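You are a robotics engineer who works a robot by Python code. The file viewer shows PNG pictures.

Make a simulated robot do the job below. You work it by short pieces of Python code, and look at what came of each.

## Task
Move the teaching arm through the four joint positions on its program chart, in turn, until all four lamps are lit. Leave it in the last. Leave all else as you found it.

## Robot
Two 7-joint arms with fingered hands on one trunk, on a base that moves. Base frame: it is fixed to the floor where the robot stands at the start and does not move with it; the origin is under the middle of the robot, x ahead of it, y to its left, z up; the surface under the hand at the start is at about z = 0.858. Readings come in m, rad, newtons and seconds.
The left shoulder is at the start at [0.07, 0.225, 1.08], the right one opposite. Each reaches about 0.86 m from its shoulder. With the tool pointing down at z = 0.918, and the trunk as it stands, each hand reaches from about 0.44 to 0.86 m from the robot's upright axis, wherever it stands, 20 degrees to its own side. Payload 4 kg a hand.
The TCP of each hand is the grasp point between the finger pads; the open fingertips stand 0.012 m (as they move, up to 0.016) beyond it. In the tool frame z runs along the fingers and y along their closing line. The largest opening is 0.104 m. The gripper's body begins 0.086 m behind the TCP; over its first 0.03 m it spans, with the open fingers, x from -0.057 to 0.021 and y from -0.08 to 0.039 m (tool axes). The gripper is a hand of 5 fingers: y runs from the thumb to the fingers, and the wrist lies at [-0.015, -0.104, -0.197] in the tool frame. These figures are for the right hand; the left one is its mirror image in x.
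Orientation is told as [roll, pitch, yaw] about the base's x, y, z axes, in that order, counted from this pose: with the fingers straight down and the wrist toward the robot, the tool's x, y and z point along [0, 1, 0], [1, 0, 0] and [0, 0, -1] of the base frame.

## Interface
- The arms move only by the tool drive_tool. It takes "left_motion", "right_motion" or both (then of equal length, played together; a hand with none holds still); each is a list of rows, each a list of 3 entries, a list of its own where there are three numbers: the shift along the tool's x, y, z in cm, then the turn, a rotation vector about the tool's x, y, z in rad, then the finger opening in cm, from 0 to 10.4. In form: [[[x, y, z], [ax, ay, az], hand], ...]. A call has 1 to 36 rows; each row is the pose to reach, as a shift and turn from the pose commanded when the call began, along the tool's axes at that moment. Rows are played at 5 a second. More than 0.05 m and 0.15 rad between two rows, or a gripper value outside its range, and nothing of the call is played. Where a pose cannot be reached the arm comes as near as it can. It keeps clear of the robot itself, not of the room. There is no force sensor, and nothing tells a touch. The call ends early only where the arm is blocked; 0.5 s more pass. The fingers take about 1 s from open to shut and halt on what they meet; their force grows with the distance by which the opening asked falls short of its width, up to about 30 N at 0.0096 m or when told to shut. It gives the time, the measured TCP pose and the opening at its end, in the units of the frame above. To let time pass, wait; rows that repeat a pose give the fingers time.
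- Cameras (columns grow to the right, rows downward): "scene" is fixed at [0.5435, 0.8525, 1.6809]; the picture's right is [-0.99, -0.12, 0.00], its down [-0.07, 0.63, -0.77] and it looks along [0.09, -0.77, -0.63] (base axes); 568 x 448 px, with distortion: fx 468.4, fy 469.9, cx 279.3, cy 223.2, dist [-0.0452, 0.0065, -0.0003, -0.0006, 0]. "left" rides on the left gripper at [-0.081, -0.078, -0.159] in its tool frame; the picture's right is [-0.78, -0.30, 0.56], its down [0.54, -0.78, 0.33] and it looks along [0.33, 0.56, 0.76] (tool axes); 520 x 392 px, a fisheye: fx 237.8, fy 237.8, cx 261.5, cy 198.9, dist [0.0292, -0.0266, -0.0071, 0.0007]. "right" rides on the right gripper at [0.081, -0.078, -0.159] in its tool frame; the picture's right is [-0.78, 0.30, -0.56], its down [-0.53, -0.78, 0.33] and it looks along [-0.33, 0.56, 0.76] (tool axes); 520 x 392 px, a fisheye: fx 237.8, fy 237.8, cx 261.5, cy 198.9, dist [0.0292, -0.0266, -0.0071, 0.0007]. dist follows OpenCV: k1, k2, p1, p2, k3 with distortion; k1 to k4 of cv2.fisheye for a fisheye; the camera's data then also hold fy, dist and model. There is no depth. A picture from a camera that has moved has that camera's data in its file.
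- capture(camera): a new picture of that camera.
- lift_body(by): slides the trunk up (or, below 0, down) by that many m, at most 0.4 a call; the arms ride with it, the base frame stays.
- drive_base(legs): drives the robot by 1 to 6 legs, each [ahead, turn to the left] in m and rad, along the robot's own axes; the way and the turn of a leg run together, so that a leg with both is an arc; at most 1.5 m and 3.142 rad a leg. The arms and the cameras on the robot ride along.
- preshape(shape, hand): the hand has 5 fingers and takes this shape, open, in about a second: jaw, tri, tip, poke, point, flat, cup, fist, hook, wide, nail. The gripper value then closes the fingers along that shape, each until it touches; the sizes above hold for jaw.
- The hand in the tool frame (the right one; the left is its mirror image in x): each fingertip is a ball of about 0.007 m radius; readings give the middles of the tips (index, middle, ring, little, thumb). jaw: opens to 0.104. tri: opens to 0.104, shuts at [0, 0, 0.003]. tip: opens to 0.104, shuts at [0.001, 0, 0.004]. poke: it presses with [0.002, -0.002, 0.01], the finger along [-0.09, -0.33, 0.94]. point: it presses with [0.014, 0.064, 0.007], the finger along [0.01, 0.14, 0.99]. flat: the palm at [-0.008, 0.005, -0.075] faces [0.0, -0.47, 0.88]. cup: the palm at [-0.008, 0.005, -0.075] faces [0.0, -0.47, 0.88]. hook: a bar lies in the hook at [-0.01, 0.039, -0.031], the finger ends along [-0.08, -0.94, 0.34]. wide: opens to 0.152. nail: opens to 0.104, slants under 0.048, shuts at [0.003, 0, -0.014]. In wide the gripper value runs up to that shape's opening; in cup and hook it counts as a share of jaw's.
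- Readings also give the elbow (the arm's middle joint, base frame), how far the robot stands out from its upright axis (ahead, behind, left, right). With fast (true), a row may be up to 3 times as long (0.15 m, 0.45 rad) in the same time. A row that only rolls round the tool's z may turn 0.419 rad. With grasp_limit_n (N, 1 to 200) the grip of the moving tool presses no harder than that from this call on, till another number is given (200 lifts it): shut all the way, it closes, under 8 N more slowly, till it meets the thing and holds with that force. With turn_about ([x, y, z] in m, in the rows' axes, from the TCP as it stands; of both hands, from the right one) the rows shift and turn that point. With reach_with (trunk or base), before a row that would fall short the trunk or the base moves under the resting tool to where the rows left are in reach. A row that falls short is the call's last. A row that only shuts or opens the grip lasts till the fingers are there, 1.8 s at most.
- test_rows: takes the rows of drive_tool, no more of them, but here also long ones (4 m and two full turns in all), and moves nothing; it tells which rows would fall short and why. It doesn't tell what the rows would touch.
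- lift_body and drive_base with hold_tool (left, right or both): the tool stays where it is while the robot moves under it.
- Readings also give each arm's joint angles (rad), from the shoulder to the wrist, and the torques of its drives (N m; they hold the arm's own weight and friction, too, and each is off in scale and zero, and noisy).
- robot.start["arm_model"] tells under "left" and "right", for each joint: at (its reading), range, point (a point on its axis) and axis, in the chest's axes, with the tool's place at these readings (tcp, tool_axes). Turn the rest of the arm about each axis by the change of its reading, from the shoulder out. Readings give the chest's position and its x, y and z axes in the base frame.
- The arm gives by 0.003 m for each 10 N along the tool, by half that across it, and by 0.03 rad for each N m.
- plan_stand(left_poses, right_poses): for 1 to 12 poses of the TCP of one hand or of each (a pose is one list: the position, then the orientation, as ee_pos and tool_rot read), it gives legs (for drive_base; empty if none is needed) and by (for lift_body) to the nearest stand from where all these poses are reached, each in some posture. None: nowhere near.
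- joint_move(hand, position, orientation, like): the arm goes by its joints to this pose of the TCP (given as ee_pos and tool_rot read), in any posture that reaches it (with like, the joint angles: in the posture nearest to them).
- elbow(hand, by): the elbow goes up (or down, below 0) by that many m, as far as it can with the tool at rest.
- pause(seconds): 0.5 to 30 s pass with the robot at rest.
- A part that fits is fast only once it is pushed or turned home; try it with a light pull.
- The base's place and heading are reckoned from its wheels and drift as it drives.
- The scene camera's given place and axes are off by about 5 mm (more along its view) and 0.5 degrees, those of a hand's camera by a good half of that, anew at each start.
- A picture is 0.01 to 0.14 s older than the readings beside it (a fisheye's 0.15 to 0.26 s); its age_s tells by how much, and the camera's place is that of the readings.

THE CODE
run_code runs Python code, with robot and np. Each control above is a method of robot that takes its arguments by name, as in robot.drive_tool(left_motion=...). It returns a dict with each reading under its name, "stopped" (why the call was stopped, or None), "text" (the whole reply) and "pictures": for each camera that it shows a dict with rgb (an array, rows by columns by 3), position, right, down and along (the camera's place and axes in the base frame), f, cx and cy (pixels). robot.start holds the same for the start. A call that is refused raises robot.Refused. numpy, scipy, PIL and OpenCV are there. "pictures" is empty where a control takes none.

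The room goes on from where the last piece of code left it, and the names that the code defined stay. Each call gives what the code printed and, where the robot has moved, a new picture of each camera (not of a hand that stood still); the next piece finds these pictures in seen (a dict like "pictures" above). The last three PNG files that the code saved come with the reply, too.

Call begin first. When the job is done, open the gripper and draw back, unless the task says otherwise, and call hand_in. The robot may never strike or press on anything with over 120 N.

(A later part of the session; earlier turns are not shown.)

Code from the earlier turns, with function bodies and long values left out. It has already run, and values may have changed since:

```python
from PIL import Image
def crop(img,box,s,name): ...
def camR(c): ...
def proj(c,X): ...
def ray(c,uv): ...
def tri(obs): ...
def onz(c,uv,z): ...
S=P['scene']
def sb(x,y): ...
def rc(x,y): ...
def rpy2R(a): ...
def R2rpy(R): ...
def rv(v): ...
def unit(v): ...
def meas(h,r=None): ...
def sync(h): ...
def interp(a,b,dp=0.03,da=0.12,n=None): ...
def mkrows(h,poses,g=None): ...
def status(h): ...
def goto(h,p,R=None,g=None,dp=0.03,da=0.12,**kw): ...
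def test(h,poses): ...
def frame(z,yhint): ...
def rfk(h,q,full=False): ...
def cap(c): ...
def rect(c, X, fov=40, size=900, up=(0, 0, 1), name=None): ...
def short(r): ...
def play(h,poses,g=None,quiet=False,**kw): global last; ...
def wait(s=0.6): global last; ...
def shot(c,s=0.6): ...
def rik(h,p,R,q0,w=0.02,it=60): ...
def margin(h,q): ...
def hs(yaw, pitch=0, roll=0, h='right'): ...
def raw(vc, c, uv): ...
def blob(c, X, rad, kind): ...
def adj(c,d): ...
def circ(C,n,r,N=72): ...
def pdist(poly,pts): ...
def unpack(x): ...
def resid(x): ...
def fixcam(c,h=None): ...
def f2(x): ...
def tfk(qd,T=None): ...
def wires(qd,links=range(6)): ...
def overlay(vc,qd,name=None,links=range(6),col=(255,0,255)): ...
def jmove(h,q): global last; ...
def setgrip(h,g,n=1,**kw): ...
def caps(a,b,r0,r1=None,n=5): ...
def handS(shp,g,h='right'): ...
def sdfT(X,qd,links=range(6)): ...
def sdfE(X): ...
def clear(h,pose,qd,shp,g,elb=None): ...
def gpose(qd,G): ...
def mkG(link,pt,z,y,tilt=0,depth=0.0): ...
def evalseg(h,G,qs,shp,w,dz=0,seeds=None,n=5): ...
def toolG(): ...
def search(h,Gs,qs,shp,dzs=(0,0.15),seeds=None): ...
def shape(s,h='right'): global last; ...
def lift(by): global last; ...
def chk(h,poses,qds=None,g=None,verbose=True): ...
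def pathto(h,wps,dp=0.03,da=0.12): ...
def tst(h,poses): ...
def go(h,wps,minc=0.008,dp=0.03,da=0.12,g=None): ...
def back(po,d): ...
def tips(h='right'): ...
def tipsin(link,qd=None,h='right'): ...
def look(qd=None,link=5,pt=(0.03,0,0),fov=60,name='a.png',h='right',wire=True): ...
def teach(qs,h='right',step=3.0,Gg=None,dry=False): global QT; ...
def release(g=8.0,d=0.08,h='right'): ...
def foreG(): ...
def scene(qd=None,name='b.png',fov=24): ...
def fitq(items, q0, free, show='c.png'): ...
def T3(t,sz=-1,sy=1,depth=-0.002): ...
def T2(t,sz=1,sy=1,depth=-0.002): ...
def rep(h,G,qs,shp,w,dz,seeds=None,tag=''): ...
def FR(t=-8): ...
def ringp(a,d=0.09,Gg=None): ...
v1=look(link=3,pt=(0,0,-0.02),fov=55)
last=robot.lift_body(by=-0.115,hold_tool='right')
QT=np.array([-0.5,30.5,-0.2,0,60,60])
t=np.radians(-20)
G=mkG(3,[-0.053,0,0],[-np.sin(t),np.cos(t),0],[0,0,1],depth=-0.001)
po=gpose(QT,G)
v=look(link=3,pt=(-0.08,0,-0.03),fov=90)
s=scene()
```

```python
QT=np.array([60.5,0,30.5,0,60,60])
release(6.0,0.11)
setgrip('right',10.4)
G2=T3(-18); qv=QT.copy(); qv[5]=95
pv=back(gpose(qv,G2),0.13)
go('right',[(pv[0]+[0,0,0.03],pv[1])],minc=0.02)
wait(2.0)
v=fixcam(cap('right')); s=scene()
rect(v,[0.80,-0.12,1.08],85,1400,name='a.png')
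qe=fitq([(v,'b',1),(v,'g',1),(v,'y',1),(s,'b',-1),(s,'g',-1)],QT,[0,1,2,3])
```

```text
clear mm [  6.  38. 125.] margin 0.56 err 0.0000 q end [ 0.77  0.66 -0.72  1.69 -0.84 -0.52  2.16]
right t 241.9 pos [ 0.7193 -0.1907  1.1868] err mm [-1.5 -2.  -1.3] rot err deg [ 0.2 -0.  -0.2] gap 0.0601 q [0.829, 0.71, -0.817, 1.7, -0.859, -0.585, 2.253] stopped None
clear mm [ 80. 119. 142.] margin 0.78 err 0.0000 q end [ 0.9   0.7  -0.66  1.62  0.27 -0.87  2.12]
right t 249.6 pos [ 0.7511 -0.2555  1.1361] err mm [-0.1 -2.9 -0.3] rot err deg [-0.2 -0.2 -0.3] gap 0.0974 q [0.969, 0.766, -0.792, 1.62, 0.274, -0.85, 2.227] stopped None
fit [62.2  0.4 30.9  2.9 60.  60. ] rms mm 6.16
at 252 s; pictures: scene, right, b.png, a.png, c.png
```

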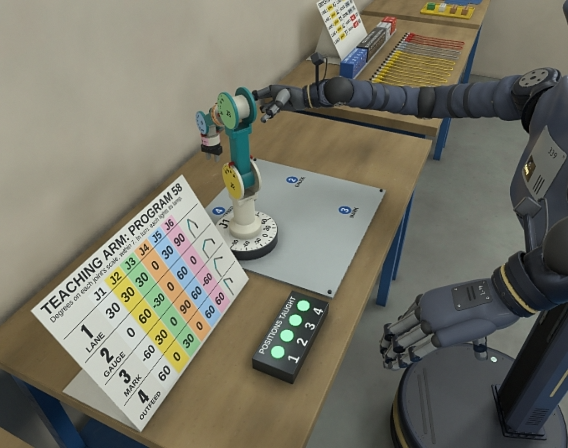

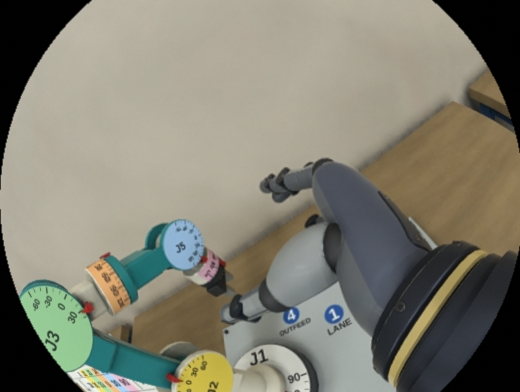

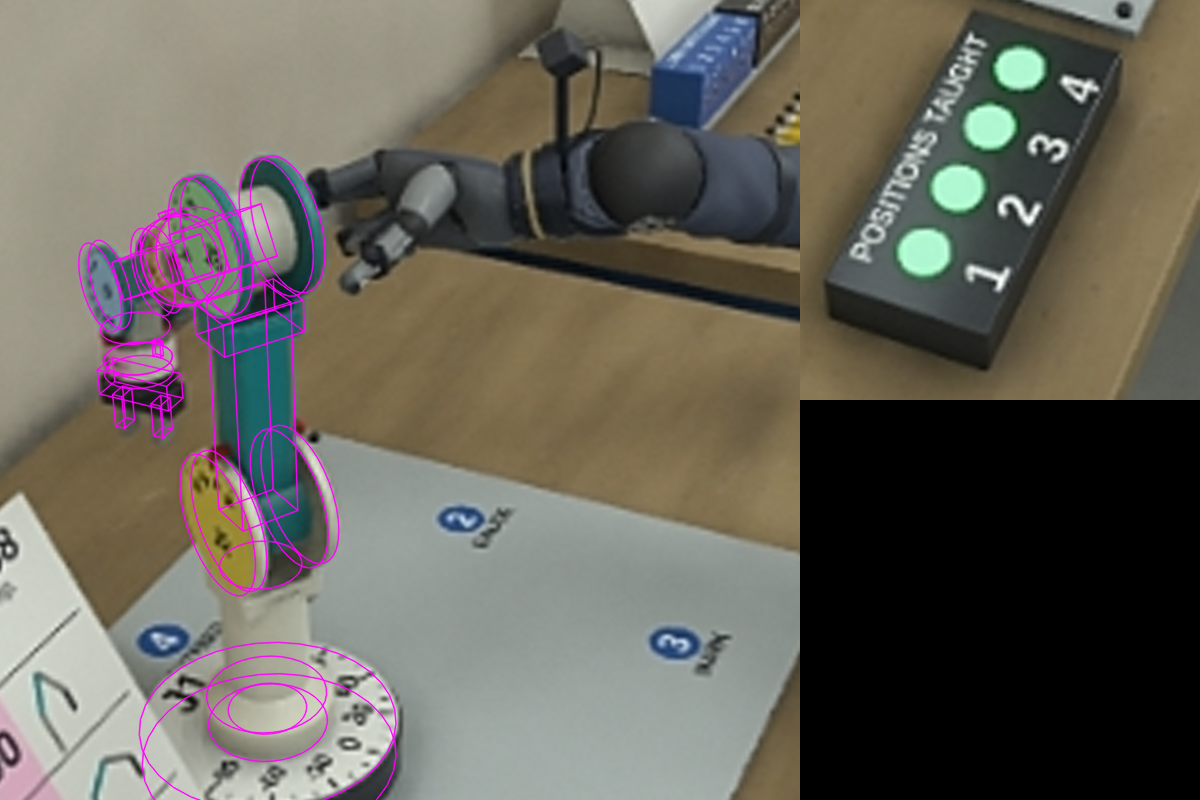

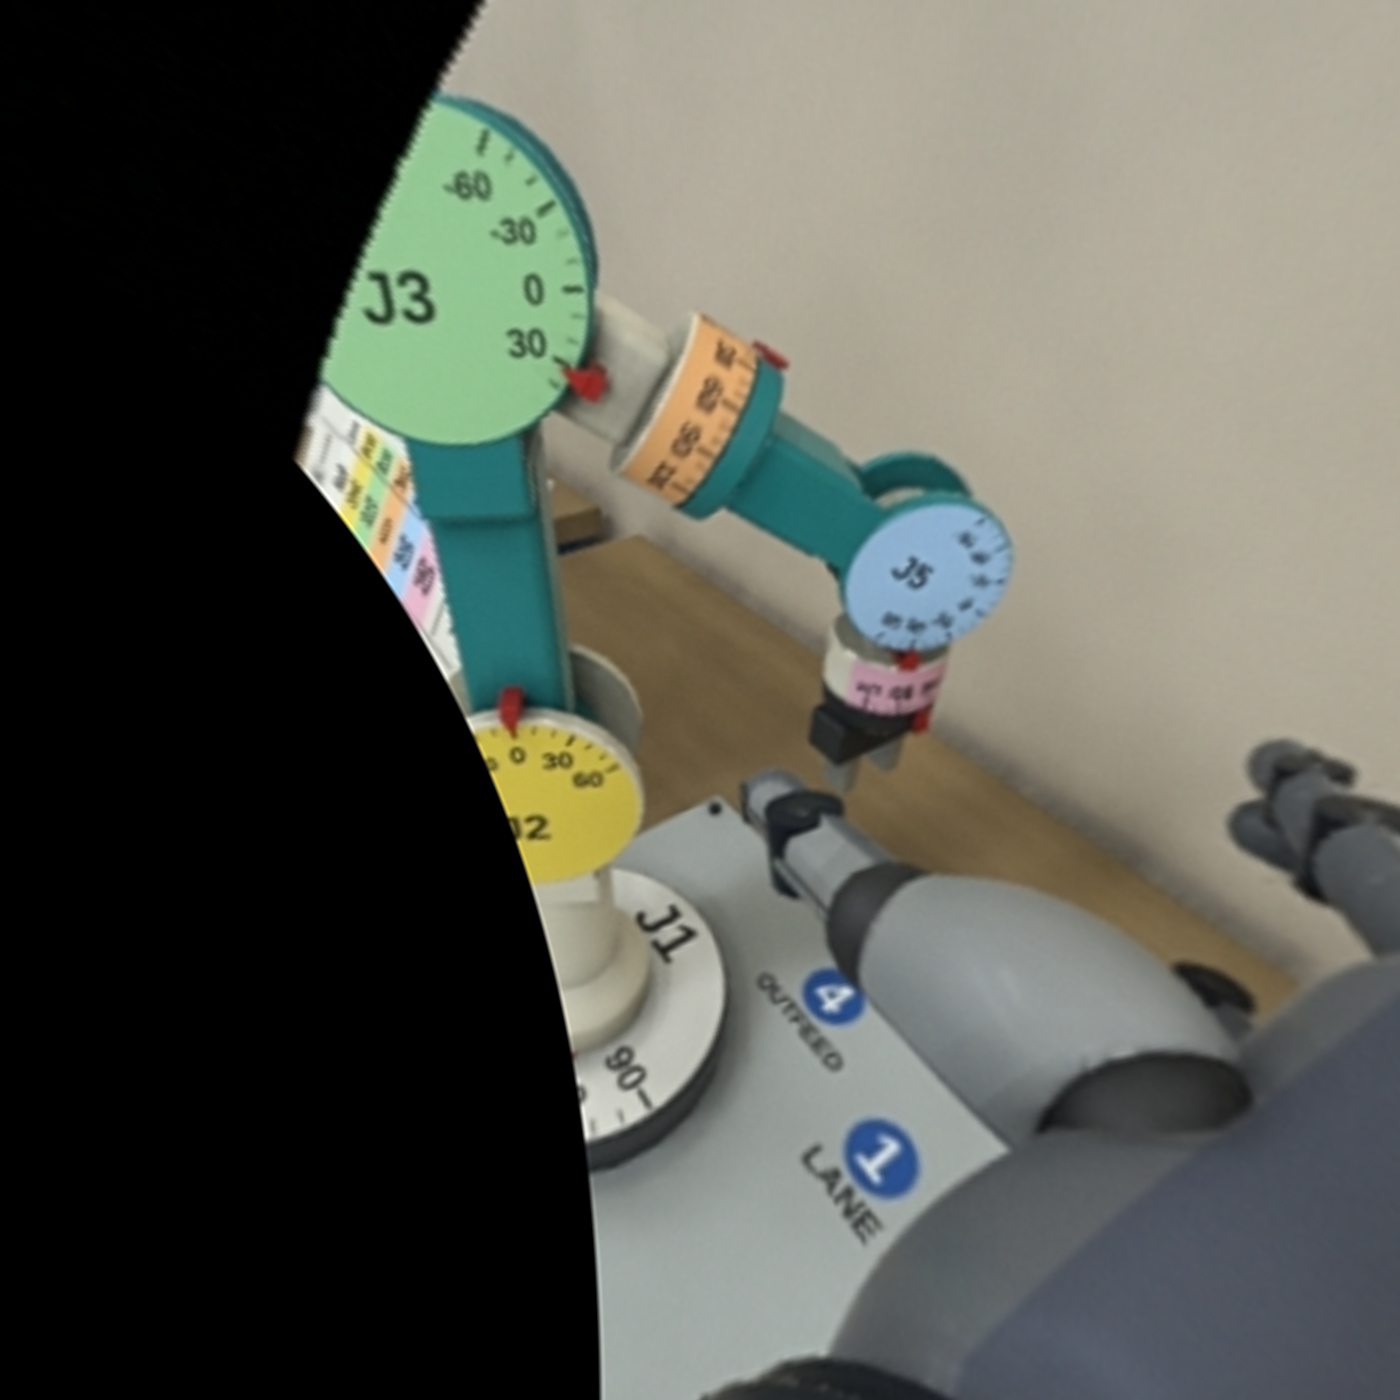

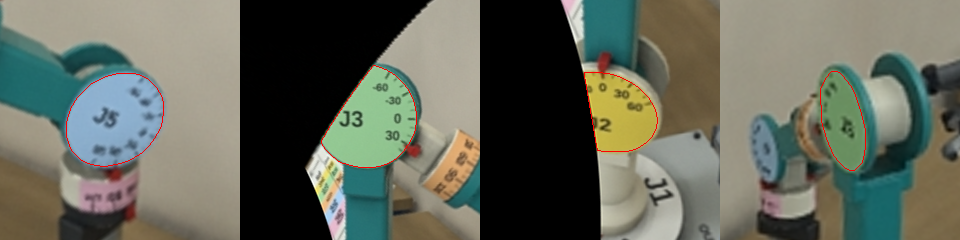

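```python
go('right',[(np.array([0.63,-0.30,1.17]),rpy2R([0.2,-0.75,0.75]))],minc=0.04)
v=fixcam(shot('right',1.0)); vc=rect(v,[0.80,-0.12,1.06],75,1200,name='a.png')
go('right',[(np.array([0.50,-0.30,1.14]),rpy2R([0.1,-0.6,0.4]))],minc=0.04)
shape('jaw'); wait(5)
v2=fixcam(cap('right')); s=scene()
qe=fitq([(v,'b',1),(v,'g',1),(v,'y',1),(s,'g',-1)],QT,[0,1,2,3],None)
overlay(vc,qe,'c.png')
```

```text
clear mm [100. 149. 181.] margin 0.41 err 0.0000 q end [ 2.    1.15 -2.13  1.41  0.1   0.71  1.7 ]
right t 257.5 pos [ 0.6298 -0.3     1.17  ] err mm [-0.2  0.   0. ] rot err deg [-0.2 -0.1 -0.2] gap 0.0974 q [2.032, 1.15, -2.175, 1.412, 0.126, 0.709, 1.684] stopped None
clear mm [184. 237. 238.] margin 0.00 err 0.0521 q end [ 2.57  1.71 -2.42  2.21 -1.72  0.51  3.  ]
right t 265.0 pos [ 0.4999 -0.3008  1.1388] err mm [-0.1 -0.8 -1.2] rot err deg [ 0.1 -0.4  0. ] gap 0.0974 q [0.168, 1.99, -0.353, 2.224, -1.126, -0.063, 3.03] stopped None
fit [59.5 -0.5 30.9  9.9 60.  60. ] rms mm 1.06
at 271 s; pictures: scene, right, a.png, b.png, c.png
```

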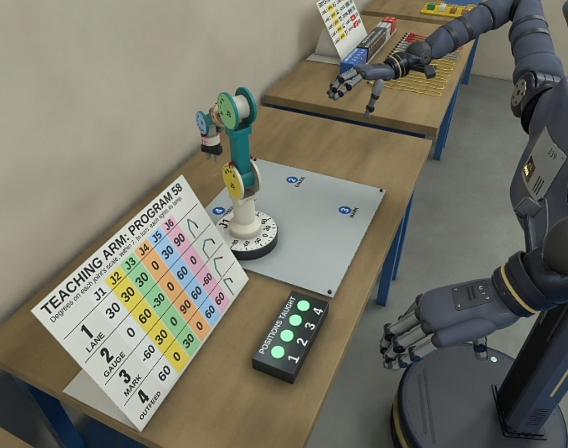

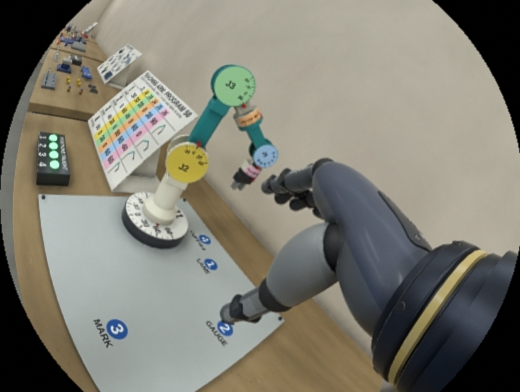

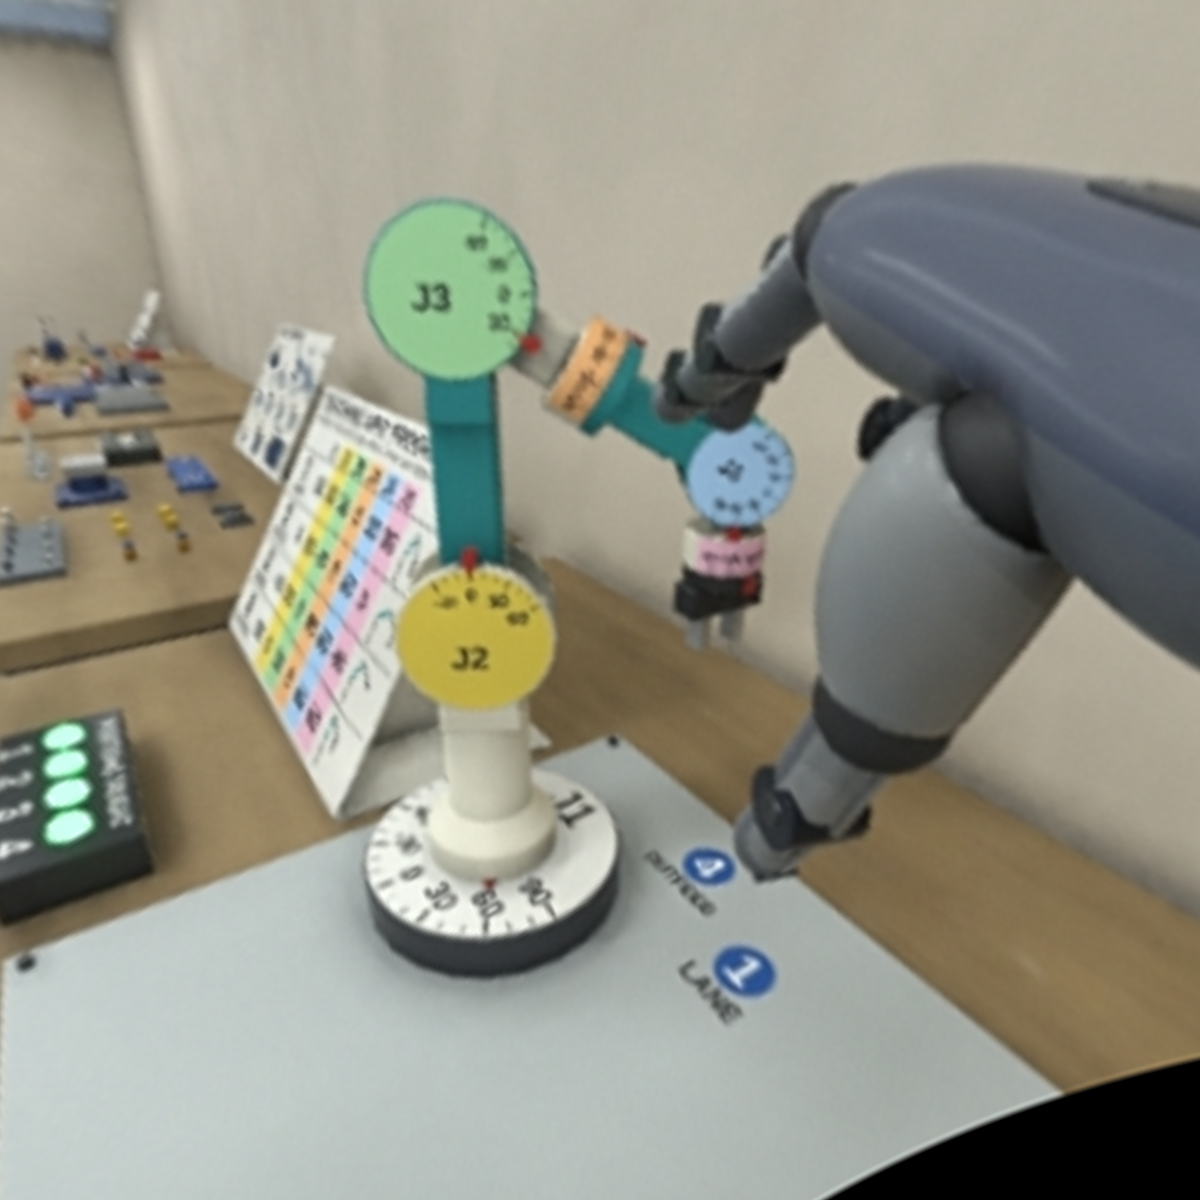

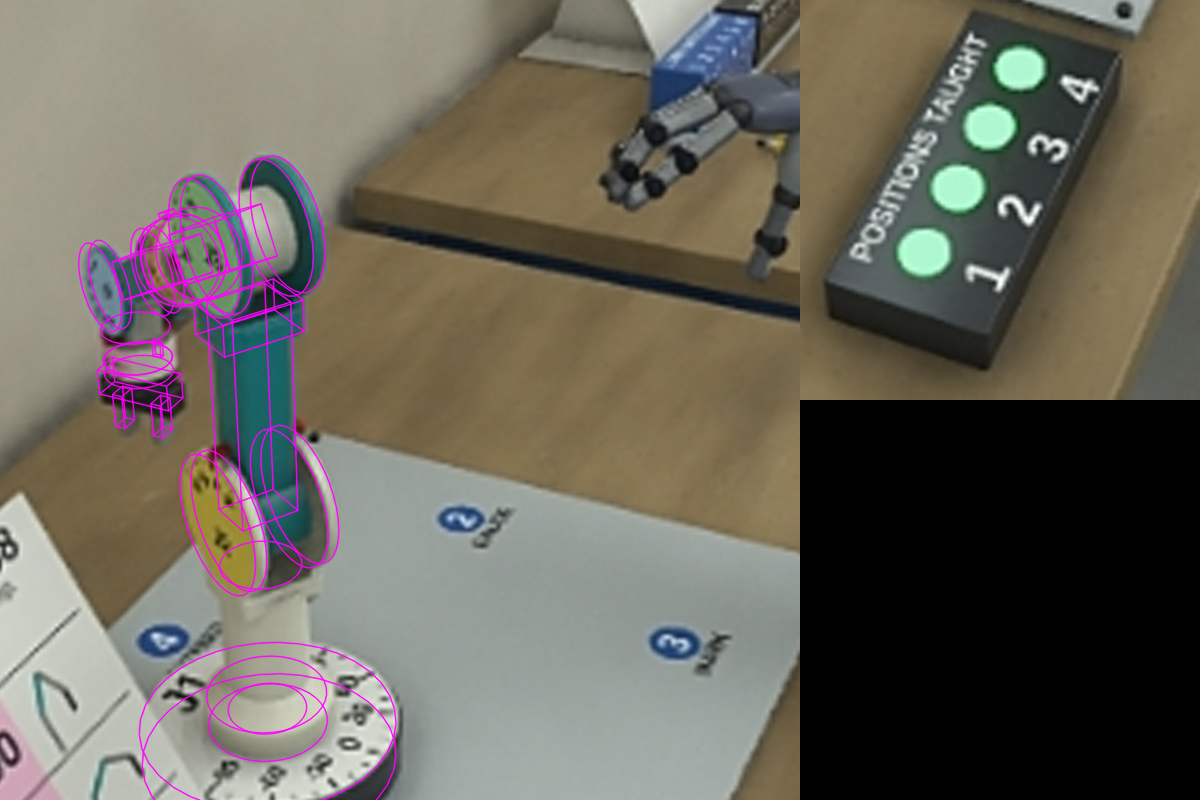

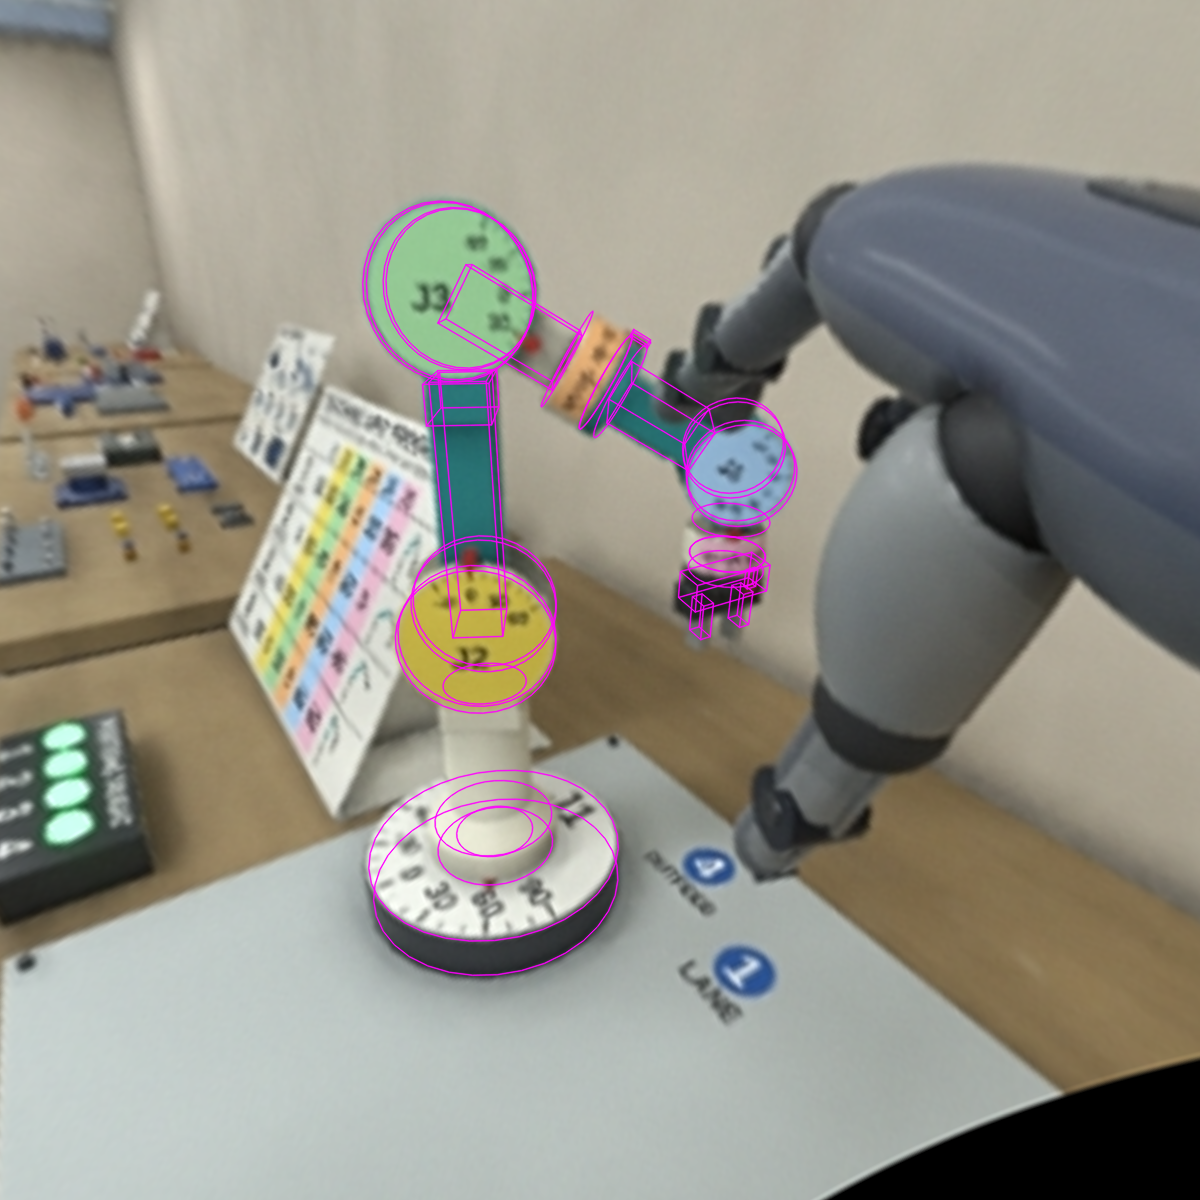

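```python
vc=rect(s,tfk(QT)[3][0]-[0,0,0.04],8,520)
Image.fromarray(np.hstack([overlay(vc,[60.2,0,31,j,60,60],links=[3,5]) for j in(-7,0,7)])).save('a.png')
d=np.abs(s['rgb'].astype(int)-S['rgb'].astype(int)).max(2); Image.fromarray(np.clip(d*3,0,255).astype(np.uint8)).resize((1136,896)).save('b.png')
```

```text
at 271 s; pictures: a.png, b.png
```

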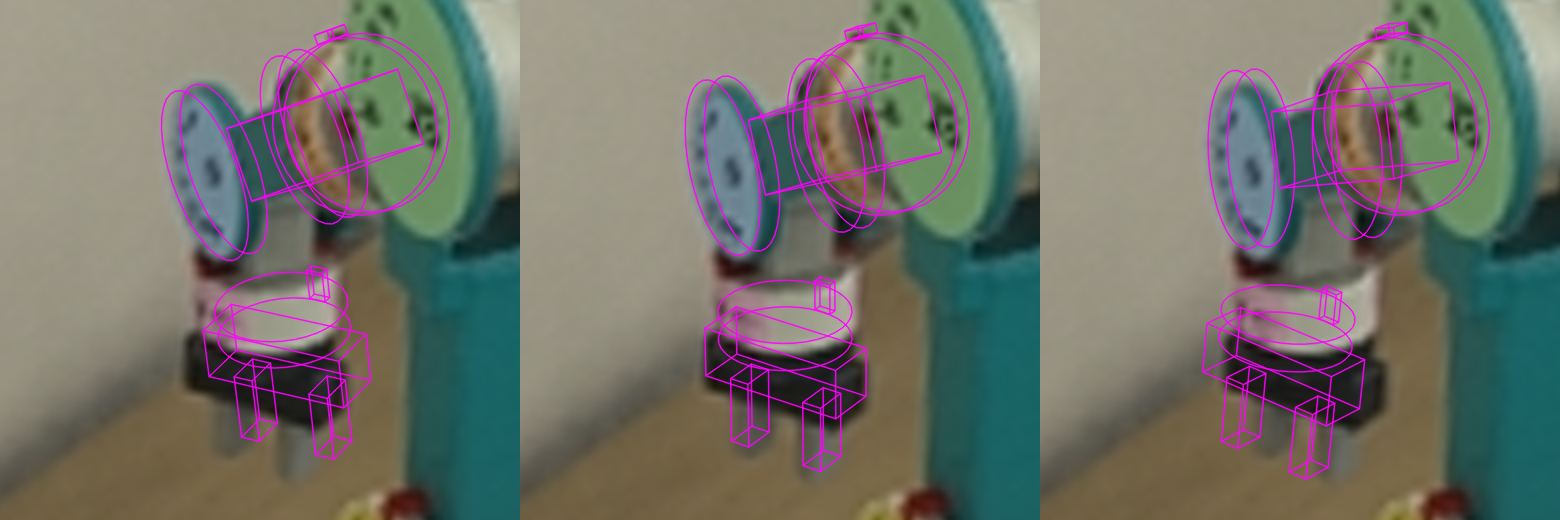

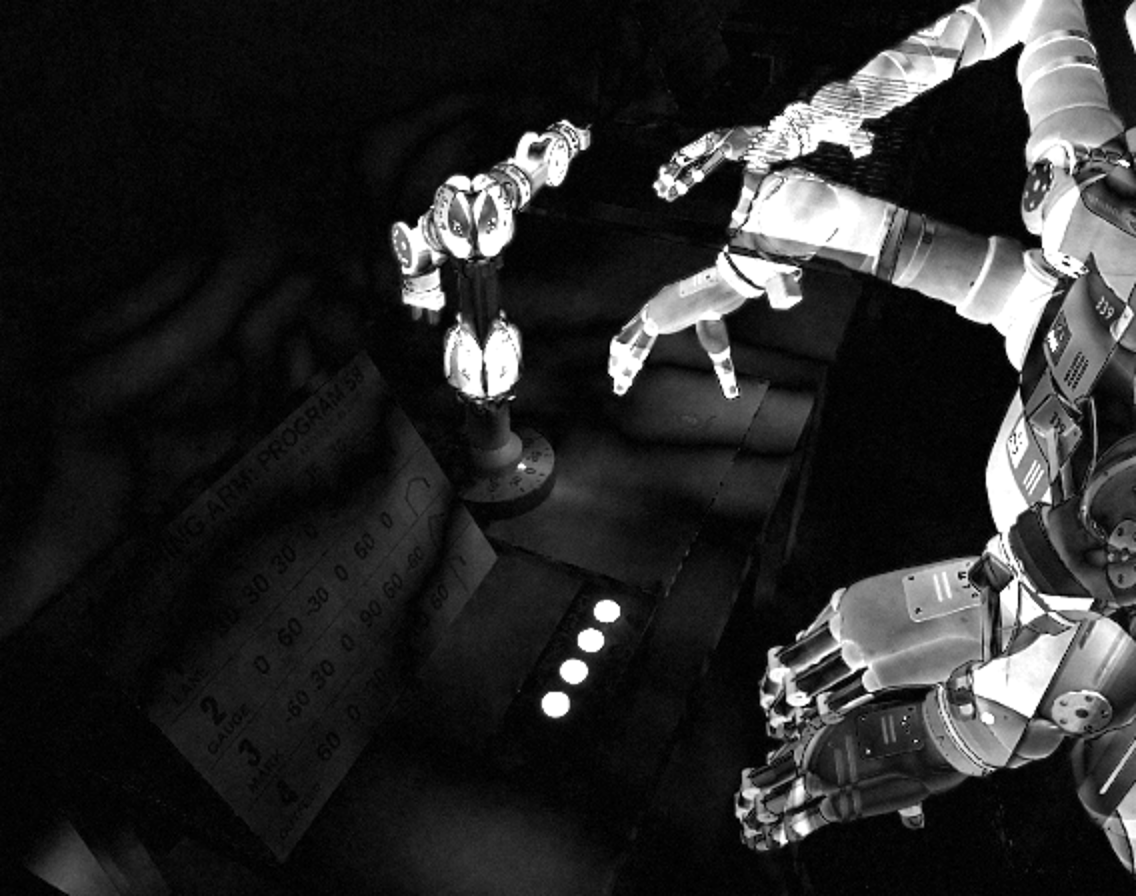

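Request:
hand_in()

```text
Handed in.
```

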